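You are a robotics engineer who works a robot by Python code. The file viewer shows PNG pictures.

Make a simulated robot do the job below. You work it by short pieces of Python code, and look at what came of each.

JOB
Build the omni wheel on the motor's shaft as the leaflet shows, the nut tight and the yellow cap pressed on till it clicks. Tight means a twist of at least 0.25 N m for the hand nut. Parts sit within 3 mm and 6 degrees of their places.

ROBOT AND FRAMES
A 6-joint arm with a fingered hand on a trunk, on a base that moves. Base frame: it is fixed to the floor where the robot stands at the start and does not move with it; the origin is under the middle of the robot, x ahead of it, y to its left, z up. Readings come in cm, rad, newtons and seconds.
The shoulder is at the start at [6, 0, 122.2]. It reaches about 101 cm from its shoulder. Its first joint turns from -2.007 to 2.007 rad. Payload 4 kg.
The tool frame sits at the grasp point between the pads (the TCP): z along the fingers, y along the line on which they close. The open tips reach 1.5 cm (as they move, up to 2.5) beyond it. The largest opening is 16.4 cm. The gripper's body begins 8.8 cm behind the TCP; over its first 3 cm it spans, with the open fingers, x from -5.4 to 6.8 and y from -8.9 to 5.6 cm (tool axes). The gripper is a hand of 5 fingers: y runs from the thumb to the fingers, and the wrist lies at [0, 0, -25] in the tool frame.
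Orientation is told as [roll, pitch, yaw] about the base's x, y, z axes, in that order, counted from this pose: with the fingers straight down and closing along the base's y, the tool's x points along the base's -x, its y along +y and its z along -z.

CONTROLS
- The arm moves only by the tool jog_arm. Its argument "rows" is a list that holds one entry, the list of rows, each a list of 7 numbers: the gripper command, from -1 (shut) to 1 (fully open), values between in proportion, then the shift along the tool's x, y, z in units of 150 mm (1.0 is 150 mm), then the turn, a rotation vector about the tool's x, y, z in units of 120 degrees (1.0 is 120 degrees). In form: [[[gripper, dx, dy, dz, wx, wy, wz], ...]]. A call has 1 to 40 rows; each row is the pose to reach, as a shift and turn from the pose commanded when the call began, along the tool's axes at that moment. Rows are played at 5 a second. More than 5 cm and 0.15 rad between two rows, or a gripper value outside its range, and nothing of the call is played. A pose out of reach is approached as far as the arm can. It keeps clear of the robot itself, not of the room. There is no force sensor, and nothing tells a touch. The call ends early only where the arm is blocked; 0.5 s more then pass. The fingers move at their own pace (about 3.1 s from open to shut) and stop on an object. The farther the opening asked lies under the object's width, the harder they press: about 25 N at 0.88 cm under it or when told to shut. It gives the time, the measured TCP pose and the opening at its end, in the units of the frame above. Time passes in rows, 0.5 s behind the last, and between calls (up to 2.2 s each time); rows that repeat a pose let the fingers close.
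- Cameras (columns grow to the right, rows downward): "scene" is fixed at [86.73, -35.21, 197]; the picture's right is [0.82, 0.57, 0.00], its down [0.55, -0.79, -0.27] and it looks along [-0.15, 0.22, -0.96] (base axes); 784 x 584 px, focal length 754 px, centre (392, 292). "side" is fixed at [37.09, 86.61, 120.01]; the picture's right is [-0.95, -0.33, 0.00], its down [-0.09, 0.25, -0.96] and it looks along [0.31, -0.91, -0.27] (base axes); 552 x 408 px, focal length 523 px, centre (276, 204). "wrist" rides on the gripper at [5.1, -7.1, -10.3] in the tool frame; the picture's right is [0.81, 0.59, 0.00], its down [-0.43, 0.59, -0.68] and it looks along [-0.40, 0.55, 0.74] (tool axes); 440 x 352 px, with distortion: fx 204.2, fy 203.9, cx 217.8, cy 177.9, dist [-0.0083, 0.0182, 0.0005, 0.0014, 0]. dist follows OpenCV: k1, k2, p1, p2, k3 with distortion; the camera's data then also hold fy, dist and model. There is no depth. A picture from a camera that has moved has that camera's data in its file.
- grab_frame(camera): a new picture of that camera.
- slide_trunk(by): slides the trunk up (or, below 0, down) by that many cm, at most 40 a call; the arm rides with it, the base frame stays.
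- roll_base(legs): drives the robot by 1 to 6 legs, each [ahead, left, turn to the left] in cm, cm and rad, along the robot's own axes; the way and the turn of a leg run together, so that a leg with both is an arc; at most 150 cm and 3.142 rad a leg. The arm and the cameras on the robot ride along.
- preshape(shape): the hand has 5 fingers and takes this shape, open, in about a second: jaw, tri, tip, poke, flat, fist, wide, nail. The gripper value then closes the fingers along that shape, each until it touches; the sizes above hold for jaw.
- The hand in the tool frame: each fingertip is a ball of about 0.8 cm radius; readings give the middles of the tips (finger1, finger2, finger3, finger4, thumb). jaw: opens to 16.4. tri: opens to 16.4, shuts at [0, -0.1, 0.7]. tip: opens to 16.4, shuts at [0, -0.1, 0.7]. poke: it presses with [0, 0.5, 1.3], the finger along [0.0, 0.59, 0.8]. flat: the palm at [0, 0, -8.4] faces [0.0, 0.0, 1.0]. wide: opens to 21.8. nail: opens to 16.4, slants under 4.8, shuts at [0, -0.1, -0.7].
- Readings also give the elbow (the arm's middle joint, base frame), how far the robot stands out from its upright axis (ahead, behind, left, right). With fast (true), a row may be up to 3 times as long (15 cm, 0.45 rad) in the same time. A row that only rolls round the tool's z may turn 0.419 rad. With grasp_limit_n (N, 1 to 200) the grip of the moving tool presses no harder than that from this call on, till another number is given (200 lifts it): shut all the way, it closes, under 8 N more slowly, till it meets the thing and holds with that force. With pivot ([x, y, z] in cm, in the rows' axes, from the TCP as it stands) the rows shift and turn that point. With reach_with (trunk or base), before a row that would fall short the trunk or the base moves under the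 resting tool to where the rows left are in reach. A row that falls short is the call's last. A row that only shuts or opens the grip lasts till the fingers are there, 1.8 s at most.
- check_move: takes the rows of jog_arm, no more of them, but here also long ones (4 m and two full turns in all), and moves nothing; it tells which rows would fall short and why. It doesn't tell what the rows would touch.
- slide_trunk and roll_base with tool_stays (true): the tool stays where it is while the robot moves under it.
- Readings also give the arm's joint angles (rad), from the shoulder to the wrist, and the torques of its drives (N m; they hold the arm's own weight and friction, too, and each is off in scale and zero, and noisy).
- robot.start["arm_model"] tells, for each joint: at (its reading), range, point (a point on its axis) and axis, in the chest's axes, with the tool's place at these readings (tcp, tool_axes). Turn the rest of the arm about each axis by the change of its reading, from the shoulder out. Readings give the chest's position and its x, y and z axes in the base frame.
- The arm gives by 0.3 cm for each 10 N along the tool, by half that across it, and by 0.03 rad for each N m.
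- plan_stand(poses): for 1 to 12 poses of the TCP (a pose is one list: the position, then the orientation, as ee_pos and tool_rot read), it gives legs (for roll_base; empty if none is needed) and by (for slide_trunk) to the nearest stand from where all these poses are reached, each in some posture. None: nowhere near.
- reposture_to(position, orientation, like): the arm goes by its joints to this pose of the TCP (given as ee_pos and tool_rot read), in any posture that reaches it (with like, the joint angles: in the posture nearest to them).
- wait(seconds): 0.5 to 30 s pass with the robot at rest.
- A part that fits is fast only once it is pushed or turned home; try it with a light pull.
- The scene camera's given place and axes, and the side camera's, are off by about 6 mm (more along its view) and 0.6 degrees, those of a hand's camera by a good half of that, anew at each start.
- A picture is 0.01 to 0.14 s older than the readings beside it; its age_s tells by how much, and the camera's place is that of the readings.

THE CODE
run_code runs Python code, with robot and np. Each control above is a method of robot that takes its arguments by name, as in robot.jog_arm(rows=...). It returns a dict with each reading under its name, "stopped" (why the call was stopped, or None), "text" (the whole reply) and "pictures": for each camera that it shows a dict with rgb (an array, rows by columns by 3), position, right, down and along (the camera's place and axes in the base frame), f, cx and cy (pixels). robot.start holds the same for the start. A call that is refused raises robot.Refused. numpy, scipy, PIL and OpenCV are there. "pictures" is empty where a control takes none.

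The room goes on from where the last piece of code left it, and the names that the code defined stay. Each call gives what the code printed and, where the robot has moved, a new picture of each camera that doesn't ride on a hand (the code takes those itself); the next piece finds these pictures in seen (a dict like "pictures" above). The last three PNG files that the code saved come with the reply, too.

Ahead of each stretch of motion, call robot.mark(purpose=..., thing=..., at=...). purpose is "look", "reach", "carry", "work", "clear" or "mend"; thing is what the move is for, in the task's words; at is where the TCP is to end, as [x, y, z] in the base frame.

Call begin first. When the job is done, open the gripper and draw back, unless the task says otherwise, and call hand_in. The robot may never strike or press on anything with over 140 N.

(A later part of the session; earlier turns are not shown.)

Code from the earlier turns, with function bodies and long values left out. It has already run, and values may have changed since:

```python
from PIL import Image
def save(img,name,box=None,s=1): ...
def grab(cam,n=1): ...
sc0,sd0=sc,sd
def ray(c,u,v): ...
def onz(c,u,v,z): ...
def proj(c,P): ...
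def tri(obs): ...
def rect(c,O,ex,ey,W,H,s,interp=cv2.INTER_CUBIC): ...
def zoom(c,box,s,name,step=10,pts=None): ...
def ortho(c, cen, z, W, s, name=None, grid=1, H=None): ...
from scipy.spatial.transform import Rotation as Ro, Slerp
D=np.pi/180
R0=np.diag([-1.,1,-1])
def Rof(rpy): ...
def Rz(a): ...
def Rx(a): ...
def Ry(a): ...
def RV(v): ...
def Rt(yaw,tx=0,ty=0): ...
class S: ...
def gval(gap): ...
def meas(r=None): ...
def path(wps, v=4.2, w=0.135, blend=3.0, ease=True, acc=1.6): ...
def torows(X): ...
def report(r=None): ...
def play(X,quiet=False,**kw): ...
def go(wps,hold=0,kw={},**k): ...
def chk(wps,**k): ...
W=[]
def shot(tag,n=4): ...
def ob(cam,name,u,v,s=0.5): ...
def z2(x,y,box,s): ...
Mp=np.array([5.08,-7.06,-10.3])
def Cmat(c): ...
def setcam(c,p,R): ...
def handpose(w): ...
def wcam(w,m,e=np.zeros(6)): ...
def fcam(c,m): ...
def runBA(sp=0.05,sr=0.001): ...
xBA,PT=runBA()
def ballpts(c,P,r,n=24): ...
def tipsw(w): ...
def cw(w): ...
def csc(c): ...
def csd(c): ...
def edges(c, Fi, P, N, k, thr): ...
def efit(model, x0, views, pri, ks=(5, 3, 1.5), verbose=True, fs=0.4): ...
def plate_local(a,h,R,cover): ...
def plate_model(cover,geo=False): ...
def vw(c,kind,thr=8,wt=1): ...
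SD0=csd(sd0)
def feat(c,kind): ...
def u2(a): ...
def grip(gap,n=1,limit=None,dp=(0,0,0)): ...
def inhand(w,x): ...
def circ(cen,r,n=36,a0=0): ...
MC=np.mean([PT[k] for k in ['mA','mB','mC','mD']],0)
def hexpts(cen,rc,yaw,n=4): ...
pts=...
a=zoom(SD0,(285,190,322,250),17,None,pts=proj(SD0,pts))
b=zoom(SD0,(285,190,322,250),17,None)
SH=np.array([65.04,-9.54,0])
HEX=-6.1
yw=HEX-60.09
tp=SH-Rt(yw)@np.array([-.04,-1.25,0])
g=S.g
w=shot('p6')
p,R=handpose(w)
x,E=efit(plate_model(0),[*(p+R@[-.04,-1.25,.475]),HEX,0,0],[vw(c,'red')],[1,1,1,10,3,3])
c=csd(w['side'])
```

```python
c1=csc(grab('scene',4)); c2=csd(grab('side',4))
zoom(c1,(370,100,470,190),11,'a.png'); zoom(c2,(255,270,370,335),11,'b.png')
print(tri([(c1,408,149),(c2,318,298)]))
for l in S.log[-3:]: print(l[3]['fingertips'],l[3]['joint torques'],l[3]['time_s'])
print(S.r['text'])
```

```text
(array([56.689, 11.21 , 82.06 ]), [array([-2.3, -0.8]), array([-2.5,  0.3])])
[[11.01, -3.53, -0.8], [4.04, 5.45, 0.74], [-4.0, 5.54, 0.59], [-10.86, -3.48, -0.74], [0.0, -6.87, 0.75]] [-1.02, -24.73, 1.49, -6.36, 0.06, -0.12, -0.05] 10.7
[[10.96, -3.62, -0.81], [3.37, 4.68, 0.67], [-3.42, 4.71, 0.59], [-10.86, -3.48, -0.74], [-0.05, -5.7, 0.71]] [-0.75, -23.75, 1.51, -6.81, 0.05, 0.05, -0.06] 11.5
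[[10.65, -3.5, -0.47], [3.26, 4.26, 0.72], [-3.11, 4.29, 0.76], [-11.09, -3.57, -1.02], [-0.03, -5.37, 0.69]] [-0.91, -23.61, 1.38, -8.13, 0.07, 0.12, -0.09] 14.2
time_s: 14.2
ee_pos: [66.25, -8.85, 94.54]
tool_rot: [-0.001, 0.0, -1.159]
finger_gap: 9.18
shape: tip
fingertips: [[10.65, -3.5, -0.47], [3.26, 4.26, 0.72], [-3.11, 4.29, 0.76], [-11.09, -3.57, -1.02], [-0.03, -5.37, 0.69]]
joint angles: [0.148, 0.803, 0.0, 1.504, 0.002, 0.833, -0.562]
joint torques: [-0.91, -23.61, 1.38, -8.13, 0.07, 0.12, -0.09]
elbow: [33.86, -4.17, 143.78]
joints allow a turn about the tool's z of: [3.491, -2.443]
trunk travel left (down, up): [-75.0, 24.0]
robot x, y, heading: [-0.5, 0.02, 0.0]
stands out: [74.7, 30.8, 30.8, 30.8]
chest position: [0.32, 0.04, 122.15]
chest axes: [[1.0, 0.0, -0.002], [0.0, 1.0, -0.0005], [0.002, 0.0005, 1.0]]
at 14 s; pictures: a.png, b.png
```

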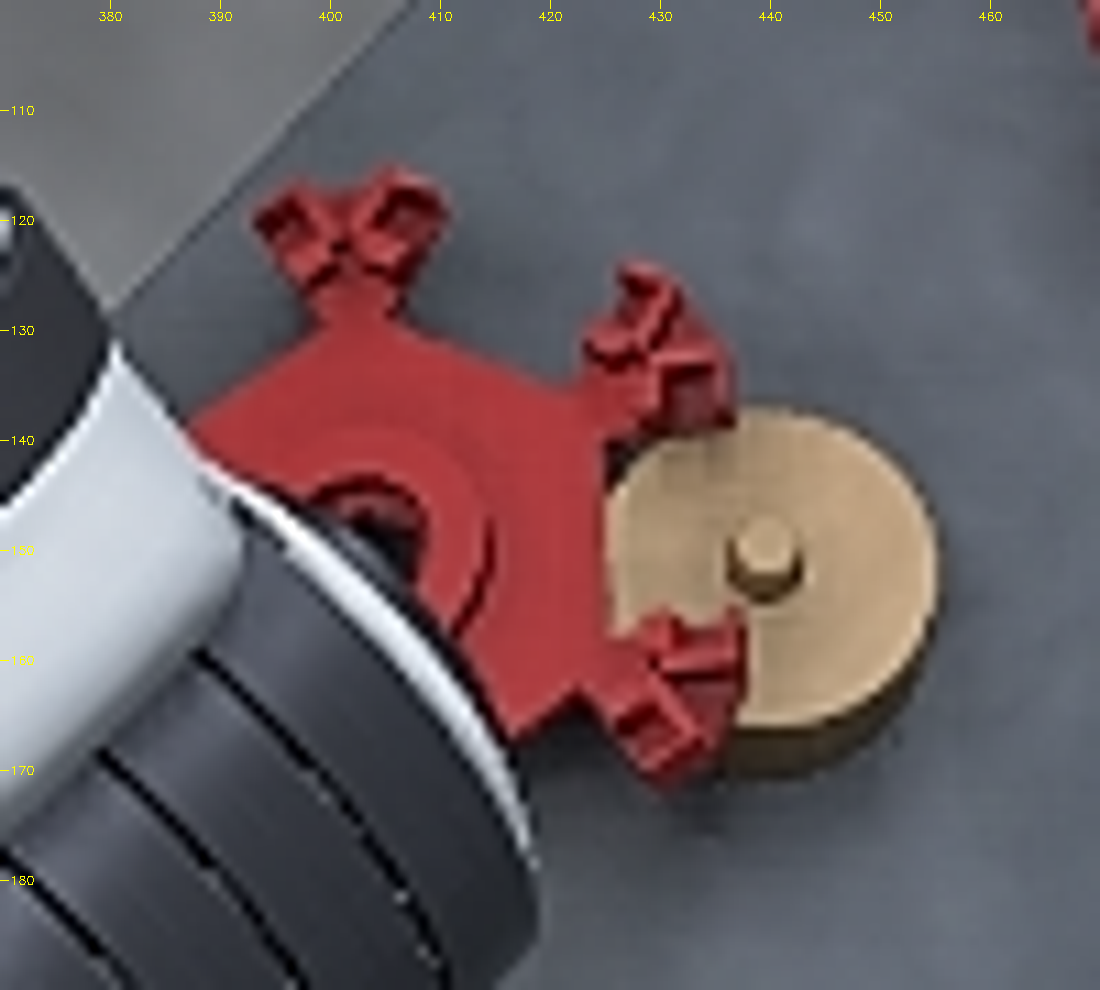

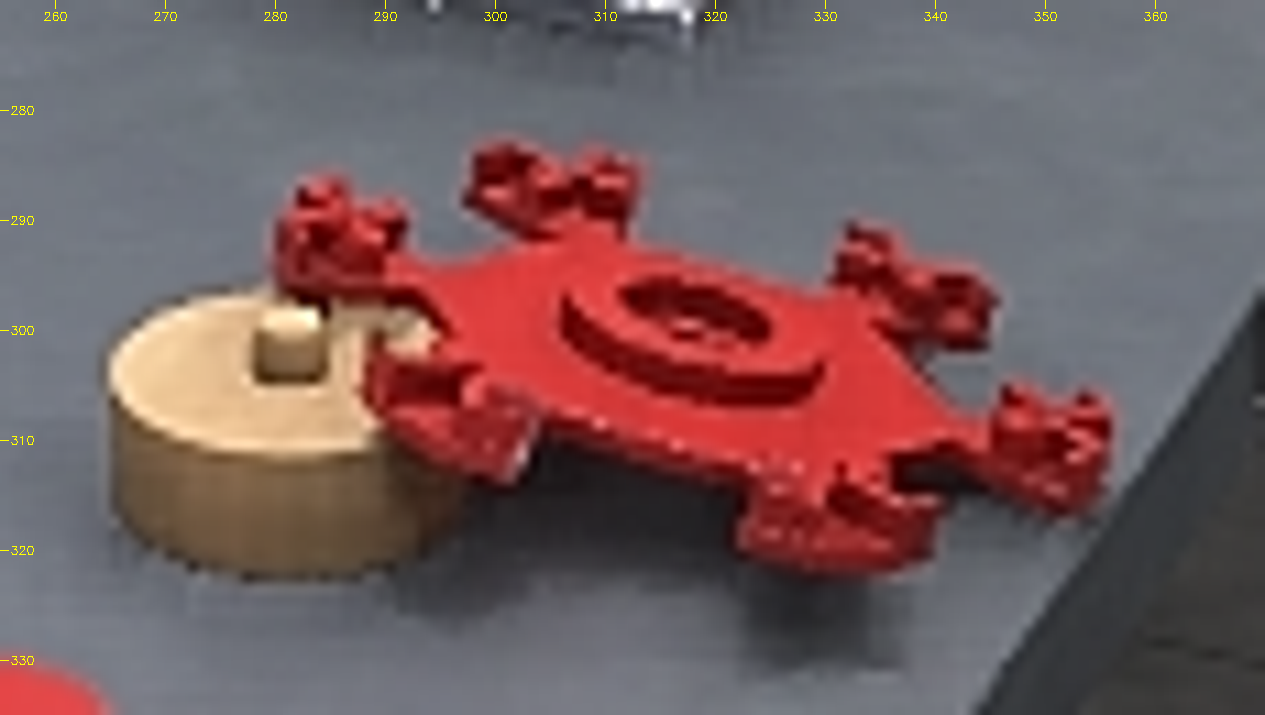

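```python
i6=len(W)-1; print(i6,[w['tag'] for w in W])
zoom(W[i6],(138,8,268,158),8,'a.png')
x,E=efit(plate_model(0),[56.7,10.9,81.4,6,6.5,-9],[vw(c1,'red'),vw(c2,'red')],[1,1,1,10,5,5],ks=(5,3,3,2,1.5)); xf=x
a=zoom(c1,(370,100,470,190),7,None,pts=proj(c1,plate_model(0)(x,c1)[0])); b=zoom(c2,(265,260,365,350),7,None,pts=proj(c2,plate_model(0)(x,c2)[0]))
Image.fromarray(np.hstack([a,b])).save('b.png')
```

```text
6 ['start', 'p1', 'p2', 'p3', 'p4', 'p5', 'p6']
fit [ 56.432  10.76   81.299   6.079   8.278 -10.388] n [49, 75] medres 0.176
at 14 s; pictures: a.png, b.png
```

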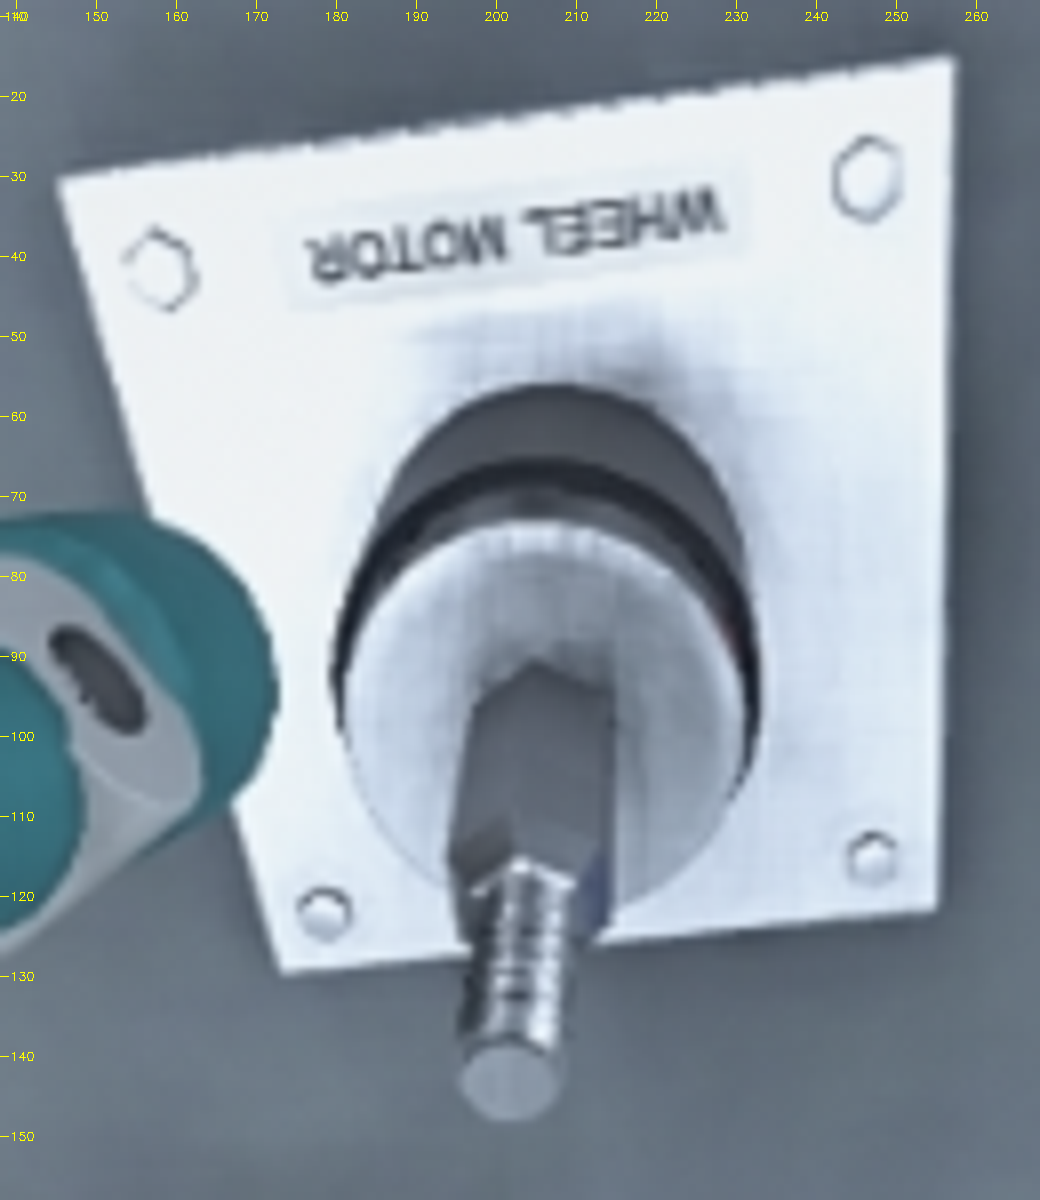

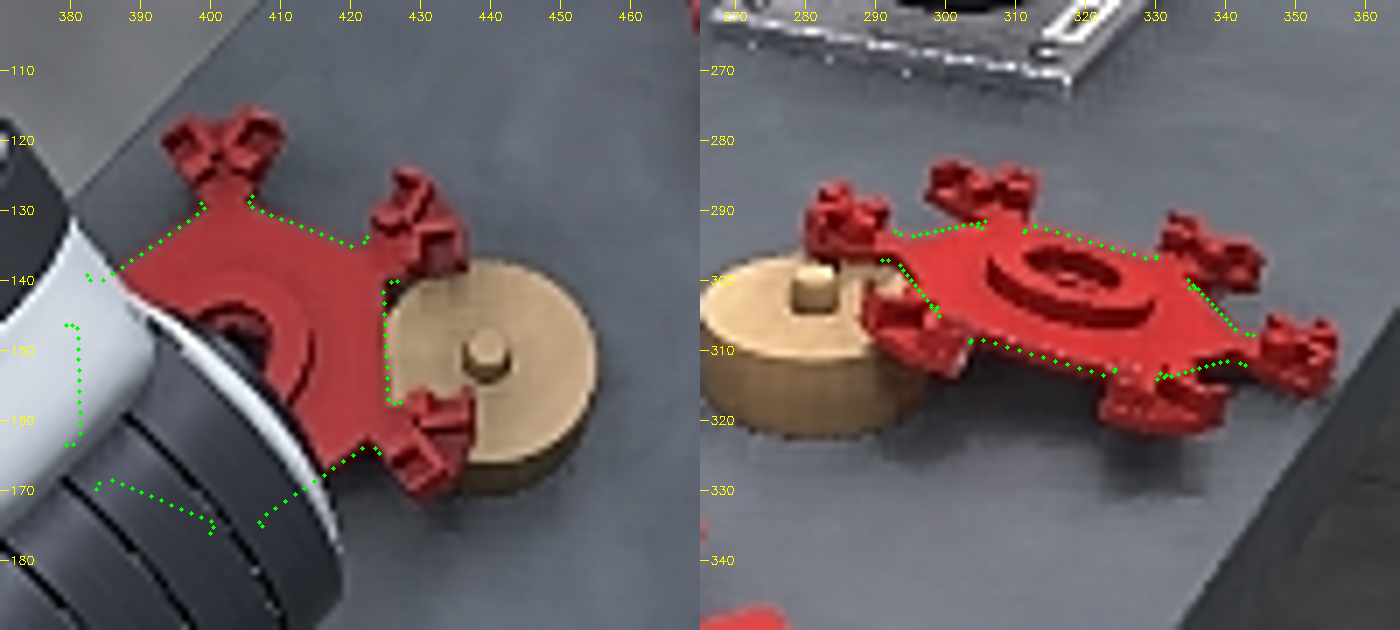

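```python
for k,p in {'mD':(56,179),'mA':(956,55),'mB':(938,908),'mC':(281,974),'sD':(162,274),'sA':(867,184),'sB':(872,862),'sC':(324,918),'top':(510,1084)}.items(): ob(6,k,*z2(*p,(138,8),8),0.3)
ob(6,'w2',701/3,752/3,.6); ob(6,'w1',868/3,736/3,.8); ob(6,'nut',866/3,661/3,.8)
ob(4,'pegRL',593/3,452/3,.3); ob(4,'pegBL',579/3,794/3,.4); ob(5,'pegRL',603/3,458/3,.3); ob(5,'pegBL',584/3,796/3,.4)
MR=np.mean([w['R'].T@Cmat(w) for w in W],0); U,_,Vt=np.linalg.svd(MR); MR=U@Vt
print(np.array([w['R'].T@(w['position']-w['p']) for w in W]))
def handpose(w):
    R=Cmat(w)@MR.T; p=w['position']-R@Mp
    R=RV(0.5*Ro.from_matrix(w['R']@R.T).as_rotvec())@R
    return (p+w['p'])/2,R
xBA,PT=runBA(0.06,0.0012)
for w in W:
    R=Cmat(w)@MR.T; p=w['position']-R@Mp; print(w['tag'],p-w['cp'],w['p']-w['cp'],Ro.from_matrix(R@Rt(*w['co']).T).as_rotvec()/D,Ro.from_matrix(w['R']@Rt(*w['co']).T).as_rotvec()/D)
```

```text
[[  4.99   -6.96  -10.234]
 [  5.017  -7.047 -10.393]
 [  5.099  -7.064 -10.37 ]
 [  5.055  -6.868 -10.102]
 [  5.018  -6.87  -10.342]
 [  5.126  -6.916 -10.212]
 [  5.142  -7.061 -10.213]]
cost 17.69240998301636 92
mount [ 0.011  0.062 -0.147] [-0.063  0.058 -0.117] sig [0.148 0.141 0.282] [0.106 0.113 0.131]
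scene [ 0.104 -0.176 -0.424] [-0.831 -0.079 -0.173] side [ 0.139 -0.542 -0.501] [ 0.143 -0.027  0.233]
[[-0.016 -0.005 -0.007 -0.005  0.009  0.007]
 [ 0.002 -0.023 -0.032 -0.026  0.011 -0.006]
 [ 0.052  0.049  0.024  0.015 -0.009 -0.024]
 [-0.011 -0.     0.014  0.008  0.001  0.009]
 [-0.014  0.115 -0.005 -0.001 -0.006 -0.005]
 [ 0.031 -0.048  0.022 -0.     0.002 -0.002]
 [-0.037 -0.023 -0.009 -0.008 -0.014  0.028]]
cap [106.276   5.928  80.764] [0.176 0.16  0.32 ]
mA [60.25  -3.686 80.447] [0.133 0.143 0.301]
mB [71.088 -4.855 80.445] [0.128 0.138 0.301]
mC [ 69.941 -15.713  80.448] [0.118 0.129 0.301]
mD [ 59.09  -14.539  80.447] [0.123 0.136 0.301]
nut [92.887 -0.591 81.353] [0.15  0.151 0.319]
pegBL [77.57  12.084 82.466] [0.156 0.14  0.294]
pegBT [79.283 27.943 82.46 ] [0.18  0.177 0.295]
pegRL [61.627 13.81  82.468] [0.143 0.146 0.295]
pegRT [63.347 29.705 82.466] [0.182 0.19  0.295]
rkFL [ 68.188 -22.652  80.051] [0.131 0.141 0.314]
rkFR [ 64.961 -51.365  80.052] [0.2   0.218 0.314]
rkNL [ 53.344 -20.989  80.052] [0.134 0.148 0.313]
rkNR [ 50.127 -49.816  80.052] [0.162 0.187 0.314]
sA [61.204 -4.868 80.714] [0.131 0.141 0.301]
sB [69.934 -5.836 80.707] [0.127 0.137 0.301]
sC [ 68.983 -14.569  80.713] [0.119 0.13  0.301]
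sD [ 60.243 -13.592  80.711] [0.123 0.135 0.301]
top [65.117 -9.695 92.993] [0.126 0.134 0.292]
w1 [104.184   0.383  80.671] [0.167 0.156 0.318]
w2 [104.207 -13.211  80.564] [0.157 0.154 0.333]
res (6, 'w1') [1.736 0.162]
start [ 0.086  0.102 -0.056] [-0.01  0.02  0.02] [-0.02   0.034  0.066] [ 0.115  0.115 -0.   ]
p1 [-0.015  0.078  0.04 ] [-0.1   0.06 -0.08] [ 0.027 -0.142  0.147] [-0.055  0.018  0.066]
p2 [-0.149 -0.039  0.121] [-0.15 -0.03  0.04] [-0.046 -0.089  0.305] [0.    0.    0.362]
p3 [0.19  0.186 0.023] [0.03 0.1  0.23] [-0.25  -0.016 -0.018] [-0.3   -0.073  0.069]
p4 [0.273 0.067 0.054] [0.091 0.002 0.02 ] [-0.244 -0.023 -0.266] [-0.3   -0.074 -0.231]
p5 [ 0.099  0.232 -0.02 ] [0.021 0.092 0.08 ] [-0.223 -0.001 -0.196] [-0.3   -0.074 -0.231]
p6 [ 0.058  0.216 -0.047] [0.083 0.149 0.04 ] [ 0.04   0.041 -0.219] [-0.023  0.052 -0.216]
at 14 s; pictures: none, as the robot has not moved
```

```python
CAL={'w':xBA[:6].copy(),'sc':xBA[6:12].copy(),'sd':xBA[12:18].copy()}
SC0=csc(sc0);SD0=csd(sd0); SH=np.array([65.10,-9.70,0])
c1=csc(W[6]['scene']);c2=csd(W[6]['side'])
xf,E=efit(plate_model(0),xf,[vw(c1,'red'),vw(c2,'red')],[1,1,1,10,5,5],ks=(3,2,1.5))
def toO(R,near=-90):
    a=Ro.from_matrix(R@R0.T).as_euler('ZXY')/D   # Rz Rx Ry in the level frame
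    o=np.array([a[0],-a[1],a[2]]); o[0]+=360*np.round((near-o[0])/360)
    assert np.abs(Rt(*o)-R).max()<1e-6
    return o
Rp=RV([xf[4]*D,xf[5]*D,0]); nrm=Rp[:,2]
o=toO(Rp@Rt(xf[3]-90)); print(o,nrm)
robot.mark(purpose='mend',thing='red cradle plate that slipped',at=list(map(float,xf[:3]+nrm*1.2)))
S.r=robot.preshape(shape='nail'); S.g=1.0; print(S.r['fingertips'],S.r['finger_gap'])
go([((63,-3,96.5),(-70,0,0),gval(13)),(xf[:3]+nrm*9,o,gval(6.5)),(xf[:3]+nrm*5,o,gval(5.0))])
w=shot('p7'); print(w['tips']); c=cw(w)
x,E=efit(plate_model(0),xf,[vw(c,'red')],[1,1,1,10,3,3]); print(inhand(w,x))
zoom(c,(0,0,440,352),3,'a.png',50,pts=np.vstack([proj(c,plate_model(0)(x,c)[0])]+[ballpts(c,P,.8) for P in tipsw(w)]))
c=csd(w['side']); zoom(c,(260,200,400,330),9,'b.png',pts=[ballpts(c,P,.8) for P in tipsw(w)])
```

```text
fit [ 56.479  10.556  81.296   6.077   8.289 -10.39 ] n [49, 75] medres 0.186
[-84.632 -11.18    7.235] [-0.18  -0.143  0.973]
[[10.87, -3.59, -0.74], [5.09, 6.91, 0.72], [-5.17, 7.25, 0.61], [-11.2, -3.55, -1.01], [0.01, -8.94, 0.69]] 15.45
t 18.4 pos [55.53  9.89 86.13] err [-0.05   0.051 -0.032] roterr(deg) [-0.231  0.067  0.155] gap 5.25 stopped None
[[ 11.12  -3.67  -0.88]
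 [  1.91   2.59  -0.57]
 [ -1.92   2.54  -0.6 ]
 [-11.21  -3.66  -0.95]
 [  0.07  -3.32  -0.46]]
fit [56.497 10.504 81.329  6.057  7.177 -9.245] n [76] medres 0.133
(array([-0.083,  0.003,  4.979]), np.float64(89.04857316702103), array([0.725, 1.041]))
at 18 s; pictures: scene, side, a.png, b.png
```

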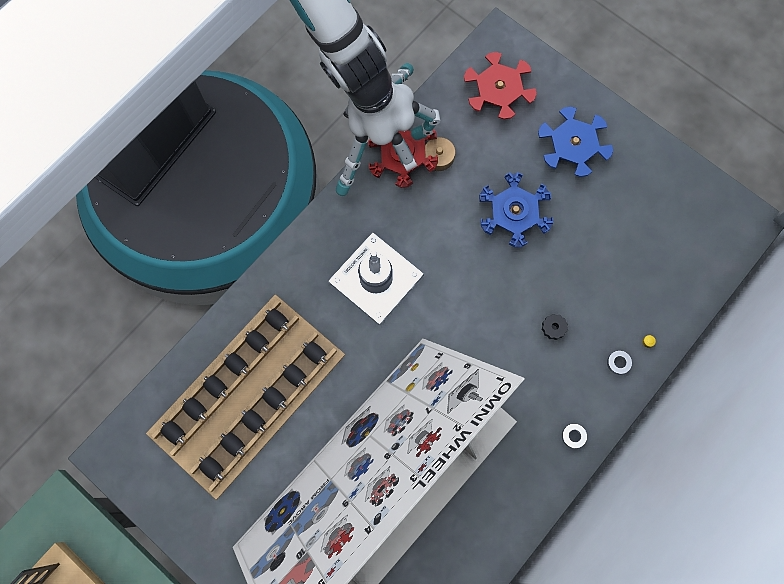

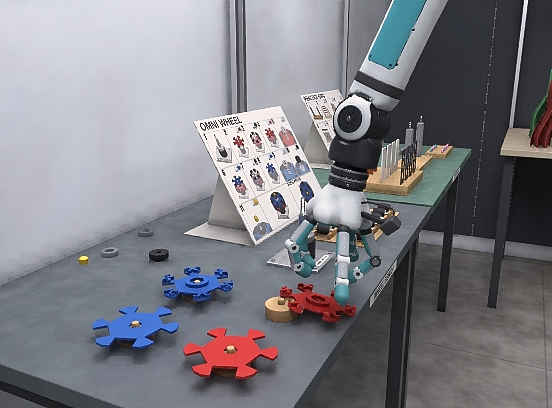

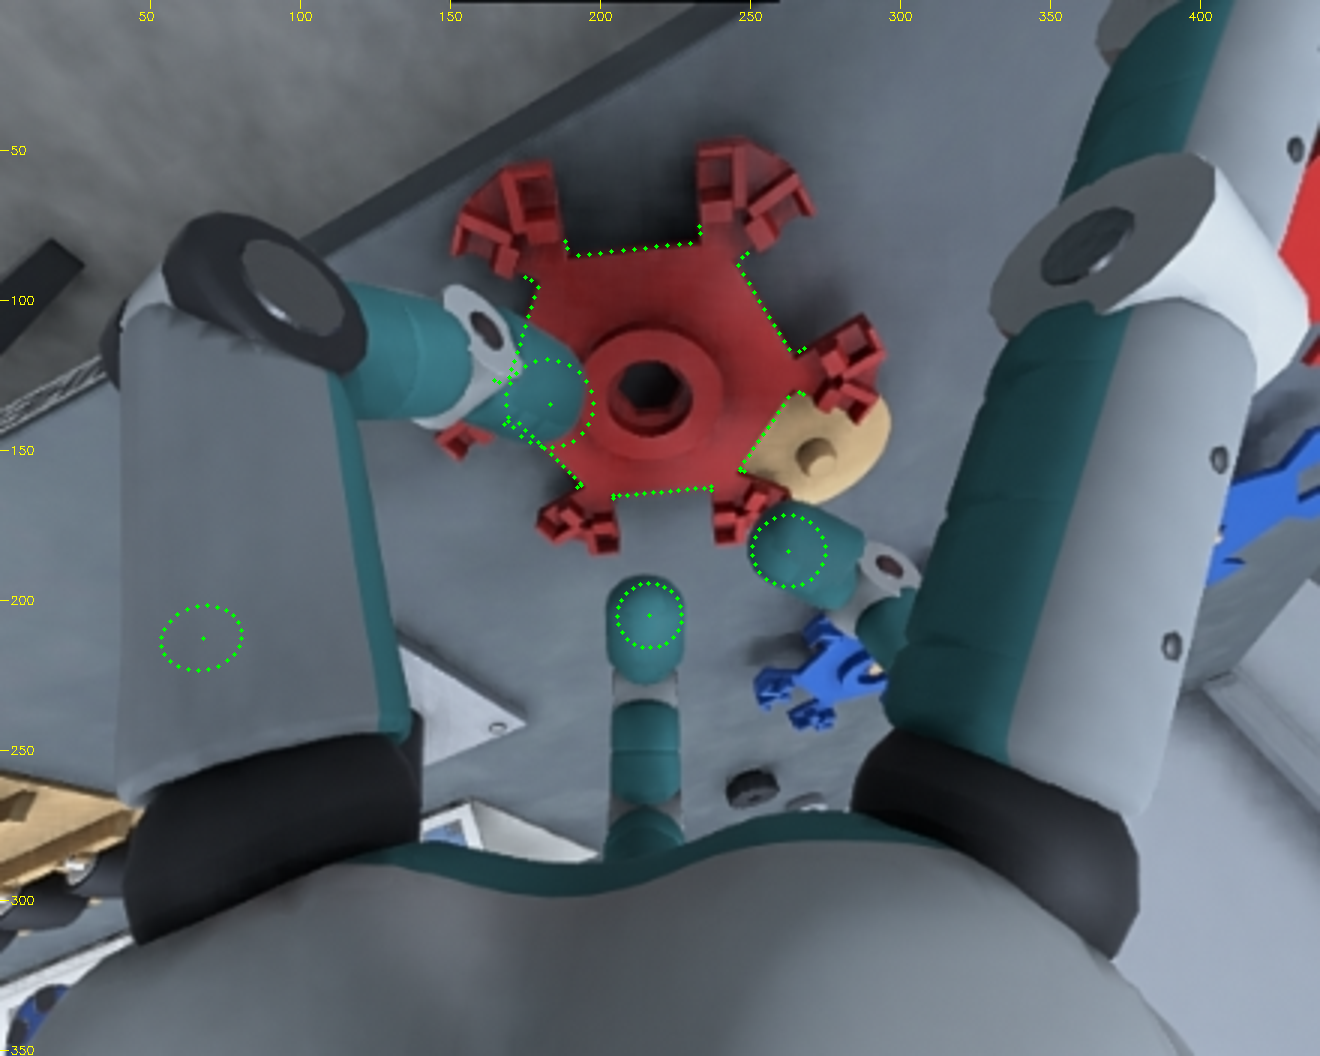

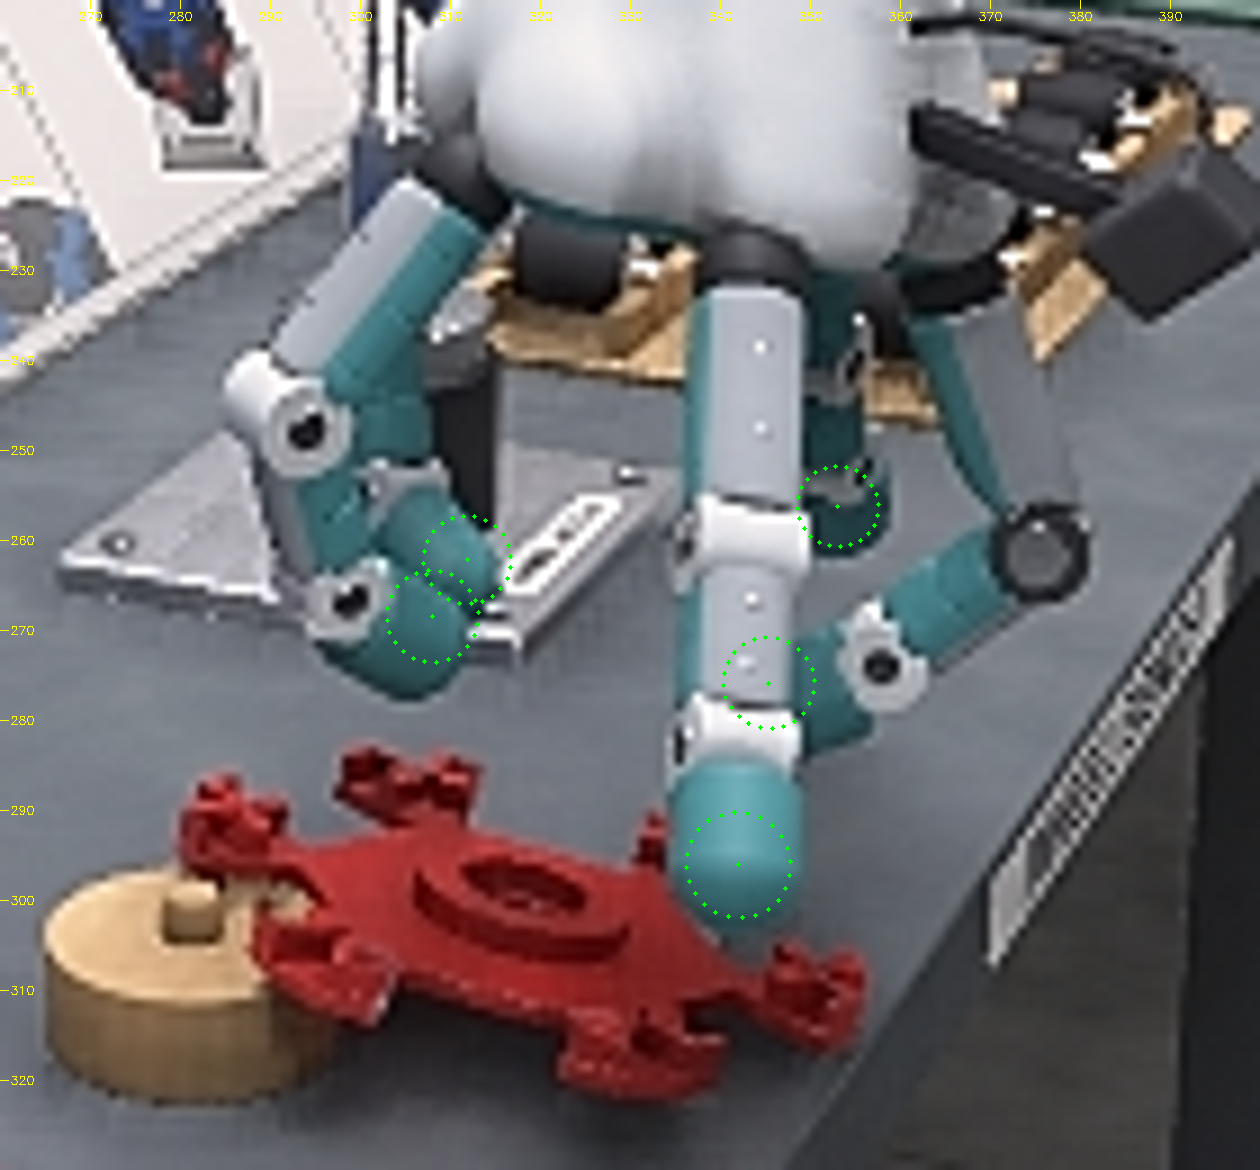

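```python
def look_plate(tag,xh,col='red',cover=0,pic=True,box=None,pri=[1,1,1,10,3,3],ks=(5,3,1.5)):
    w=shot(tag); c=cw(w)
    if len(xh)==4:
        p,R=handpose(w); a=Ro.from_matrix(R@R0.T).as_euler('xyz'); n=-R[:,2]
        xh=[*(p+R@np.array(xh[:3])),a[2]/D+xh[3],-np.arcsin(n[1])/D,np.arcsin(n[0])/D]
    x,E=efit(plate_model(cover),xh,[vw(c,col)],pri,ks=ks); ih=inhand(w,x); print('inhand',ih[0],round(ih[1],2),ih[2],'tips',w['tips'][[1,2,4]].tolist())
    if pic:
        zoom(c,(60,0,380,260),4,'a.png',50,pts=np.vstack([proj(c,plate_model(cover)(x,c)[0])]+[ballpts(c,P,.8) for P in tipsw(w)]))
        c2=csd(w['side']); u,v=proj(c2,x[:3]).astype(int); zoom(c2,(u-55,v-50,u+55,v+30),11,'b.png')
    return w,x,ih
Rp=RV([7.7*D,-9.8*D,0]); nrm=Rp[:,2]; o=toO(Rp@Rt(6.07-90))
pc=S.p+Rt(*S.o)@np.array([-.083,0.003,4.979])
go([(pc+nrm*1.1,o,gval(4.6),1.5)])
w,x,ih=look_plate('p8',[0,0,1.1,89.5])
```

```text
t 19.8 pos [56.24 10.4  82.38] err [-0.061  0.076 -0.001] roterr(deg) [-0.242  0.15  -0.084] gap 4.78 stopped None
fit [56.524 10.556 81.252  5.875  7.278 -9.643] n [65] medres 0.115
inhand [-0.061  0.025  1.194] 89.31 [0.129 0.034] tips [[1.77, 2.59, -0.8], [-1.83, 2.5, -0.67], [-0.07, -3.13, -0.8]]
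at 20 s; pictures: scene, side, a.png, b.png
```

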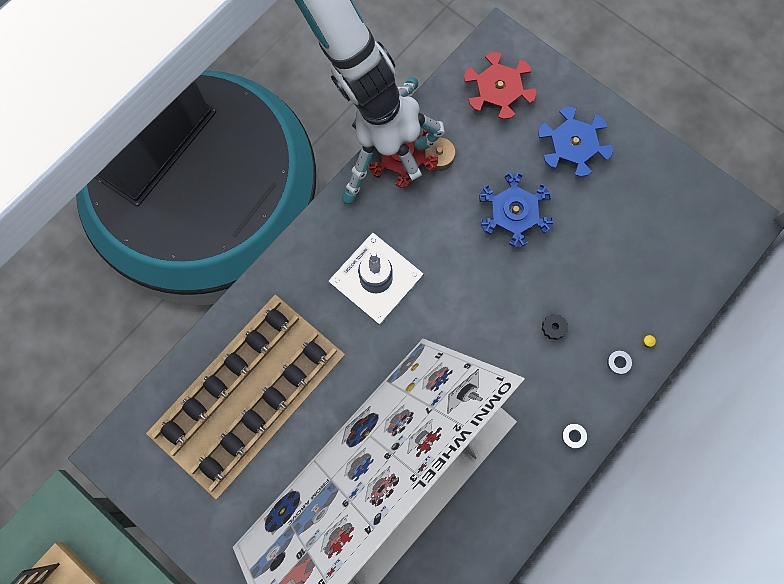

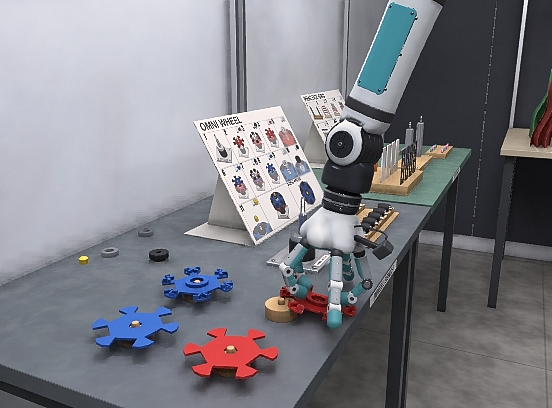

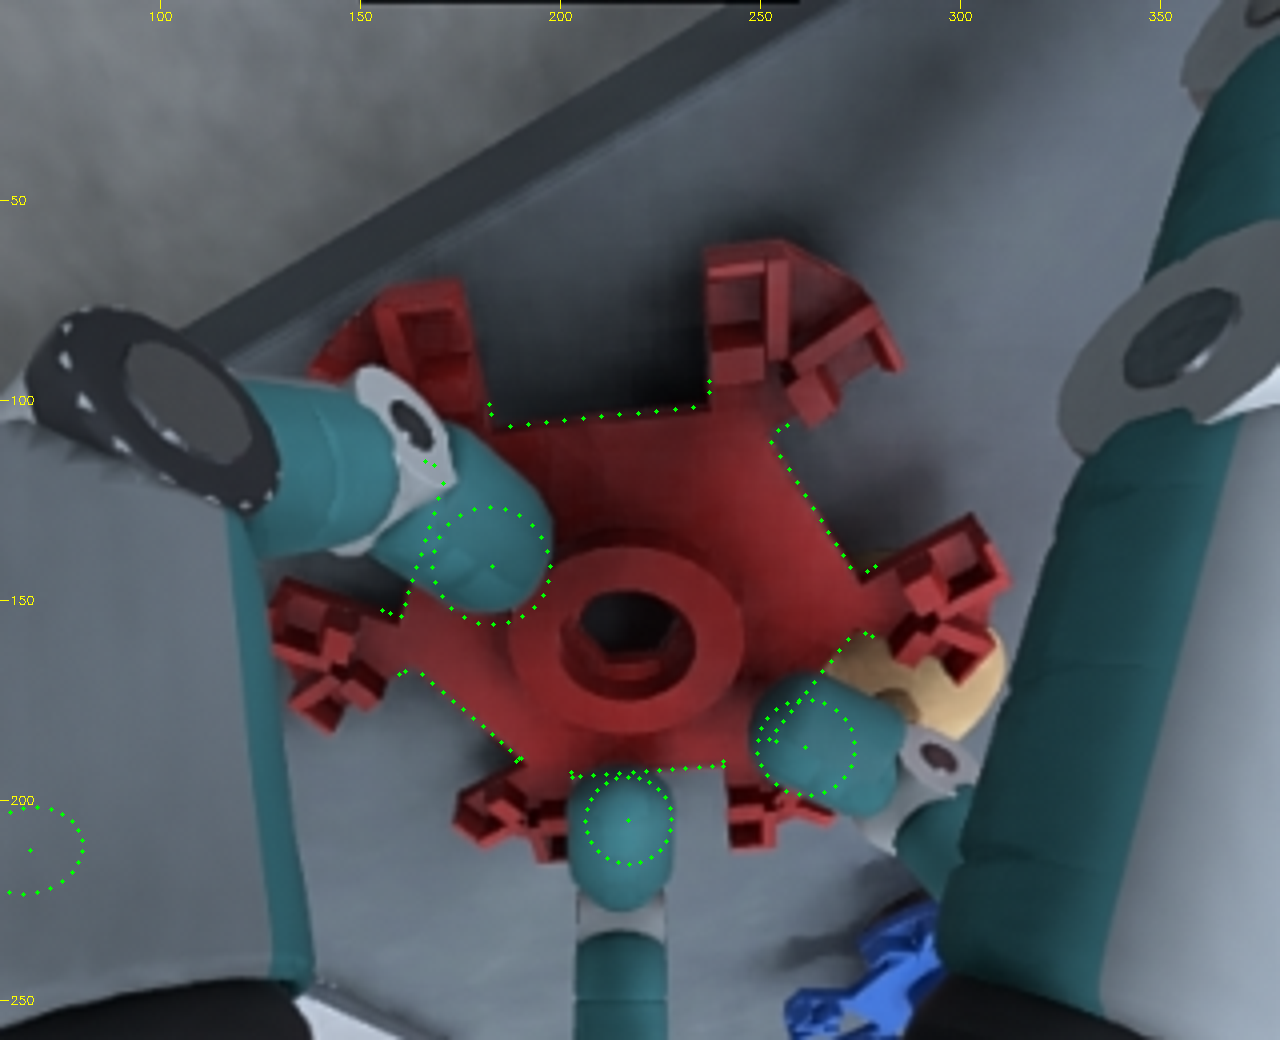

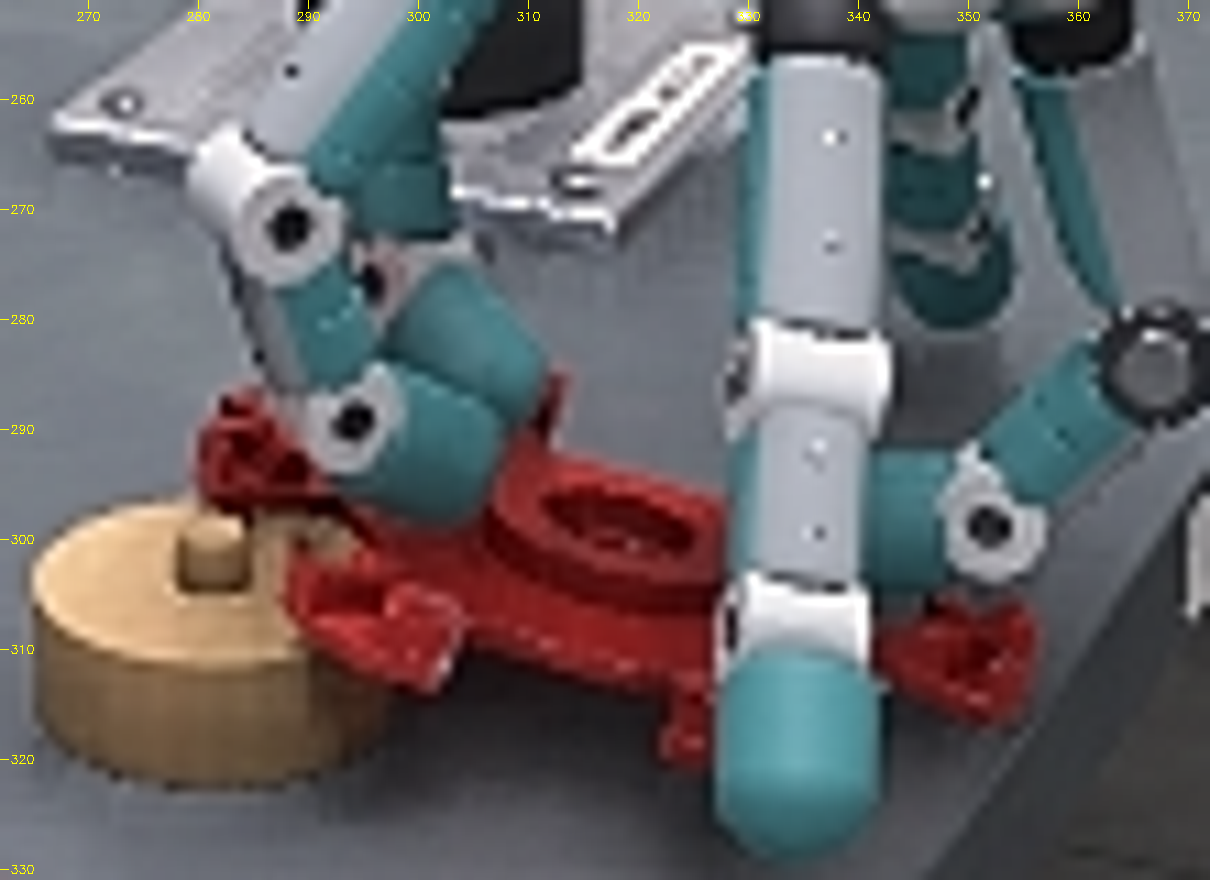

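```python
xf=np.array([56.51,10.54,81.28,6.0,7.4,-9.6])
H=xf[:3]-0.3*u2(36); 
robot.mark(purpose='mend',thing='red cradle plate that slipped',at=[H[0],H[1],81.3])
go([(np.r_[H[:2],86.5],(-54,0,0),gval(9))])
S.r=robot.preshape(shape='jaw'); S.g=1.0
go([(np.r_[H[:2],84.0],(-54,0,0),gval(14.6)),(np.r_[H[:2],81.9],(-54,0,0),gval(14.6),1.0)],hold=1)
w,x,ih=look_plate('p9',xf,pic=False); print(w['tips'])
c=cw(w); zoom(c,(0,0,440,352),3,'a.png',50,pts=np.vstack([proj(c,plate_model(0)(x,c)[0])]+[ballpts(c,P,.8) for P in tipsw(w)]))
c=csd(w['side']); zoom(c,(250,250,390,350),9,'b.png',pts=[ballpts(c,P,.8) for P in tipsw(w)])
```

```text
t 21.6 pos [56.23 10.51 86.38] err [-0.037  0.146 -0.12 ] roterr(deg) [-0.021  0.126 -0.03 ] gap 8.53 stopped None
t 24.1 pos [56.23 10.31 81.8 ] err [-0.037 -0.054 -0.1  ] roterr(deg) [ 0.072  0.194 -0.03 ] gap 14.32 stopped None
fit [56.589 10.568 81.296  6.165  7.052 -9.611] n [88] medres 0.095
inhand [-0.037  0.368  0.517] 60.2 [  0.058 -12.038] tips [[4.72, 6.46, 0.66], [-4.67, 6.54, 0.66], [-0.05, -7.99, 0.62]]
[[ 7.59 -2.48  0.56]
 [ 4.72  6.46  0.66]
 [-4.67  6.54  0.66]
 [-7.63 -2.48  0.69]
 [-0.05 -7.99  0.62]]
at 24 s; pictures: scene, side, a.png, b.png
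```

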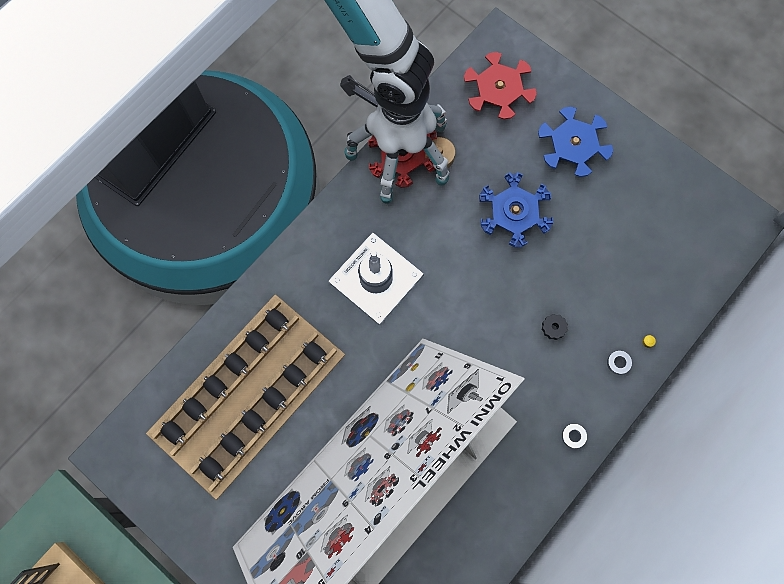

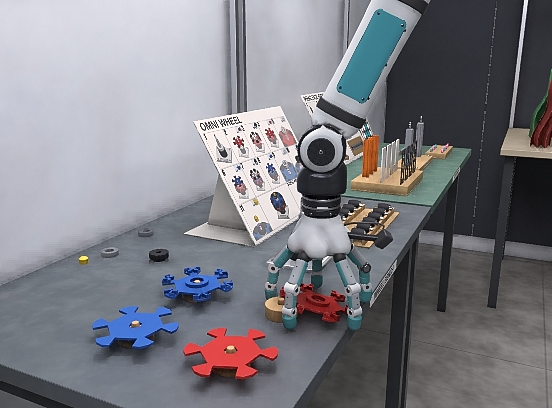

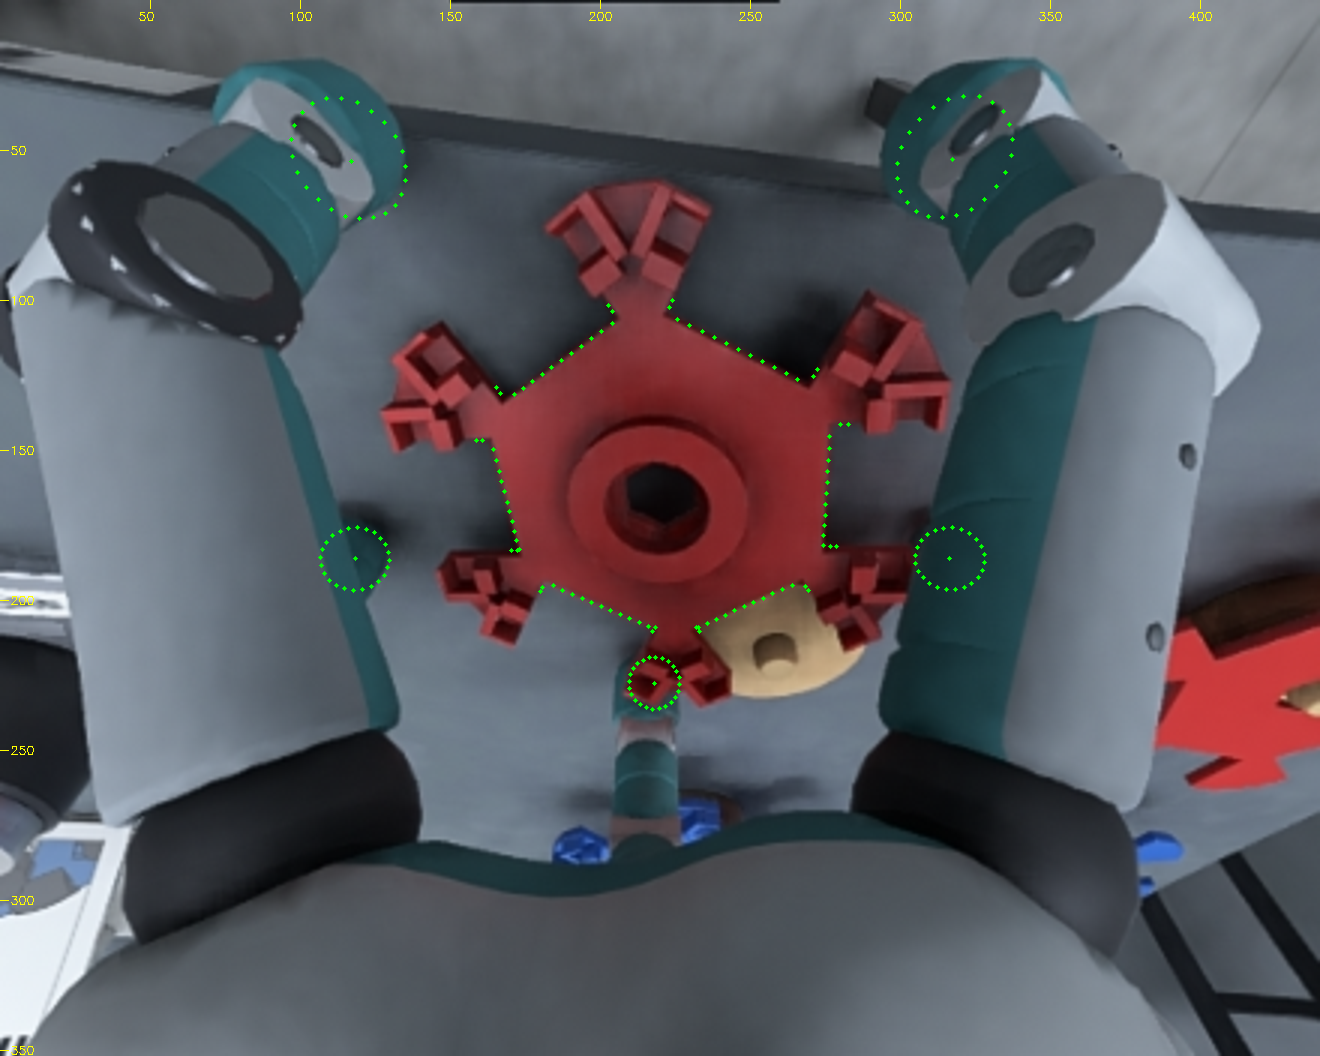

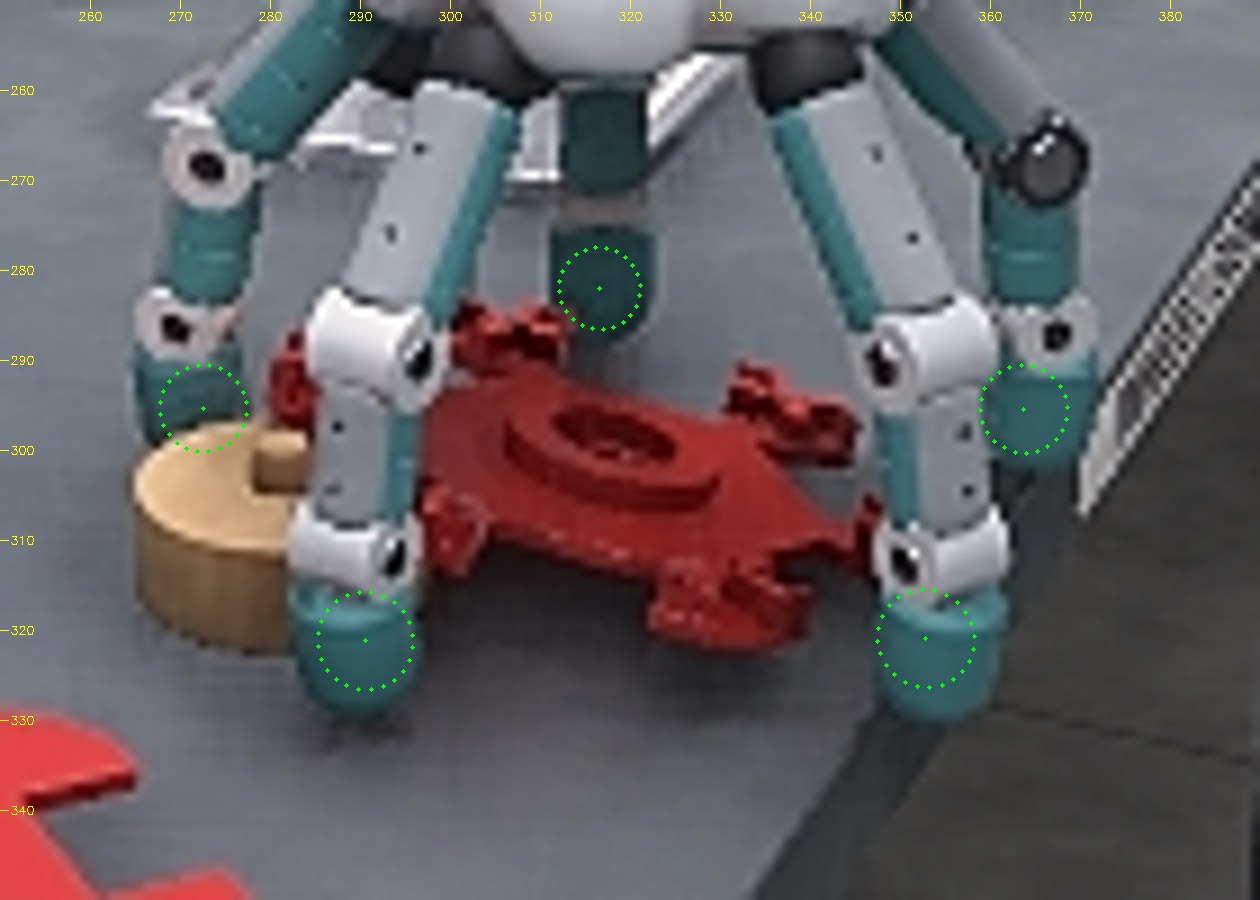

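```python
go([(S.p+[0,0,-0.65],S.o,S.g,0.6)])
w,x,ih=look_plate('p10',x,pic=False); print(w['tips'], S.r['joint torques'],S.log[-2][3]['joint torques'])
c=csd(w['side']); zoom(c,(250,250,390,350),9,'b.png',pts=[ballpts(c,P,.8) for P in tipsw(w)])
d=np.abs(W[-1]['rgb'].astype(int)-W[-2]['rgb']).clip(0,60)*4; save(d.astype(np.uint8),'a.png',None,2)
```

```text
t 24.7 pos [56.19 10.3  81.51] err [-0.077 -0.064  0.26 ] roterr(deg) [-0.219 -0.088 -0.145] gap 14.46 stopped None
fit [56.533 10.542 81.365  6.079  6.884 -9.625] n [87] medres 0.067
inhand [-0.044  0.305  0.125] 60.21 [ -0.163 -11.904] tips [[4.78, 6.66, 0.64], [-4.8, 6.48, 0.56], [-0.03, -8.11, 0.55]]
[[ 7.66 -2.53  0.56]
 [ 4.78  6.66  0.64]
 [-4.8   6.48  0.56]
 [-7.73 -2.43  0.74]
 [-0.03 -8.11  0.55]] [-0.86, -18.62, 2.13, -4.22, 0.13, -0.19, -0.14] [-0.78, -22.42, 1.69, -4.85, 0.17, -0.04, -0.07]
at 25 s; pictures: scene, side, b.png, a.png
```

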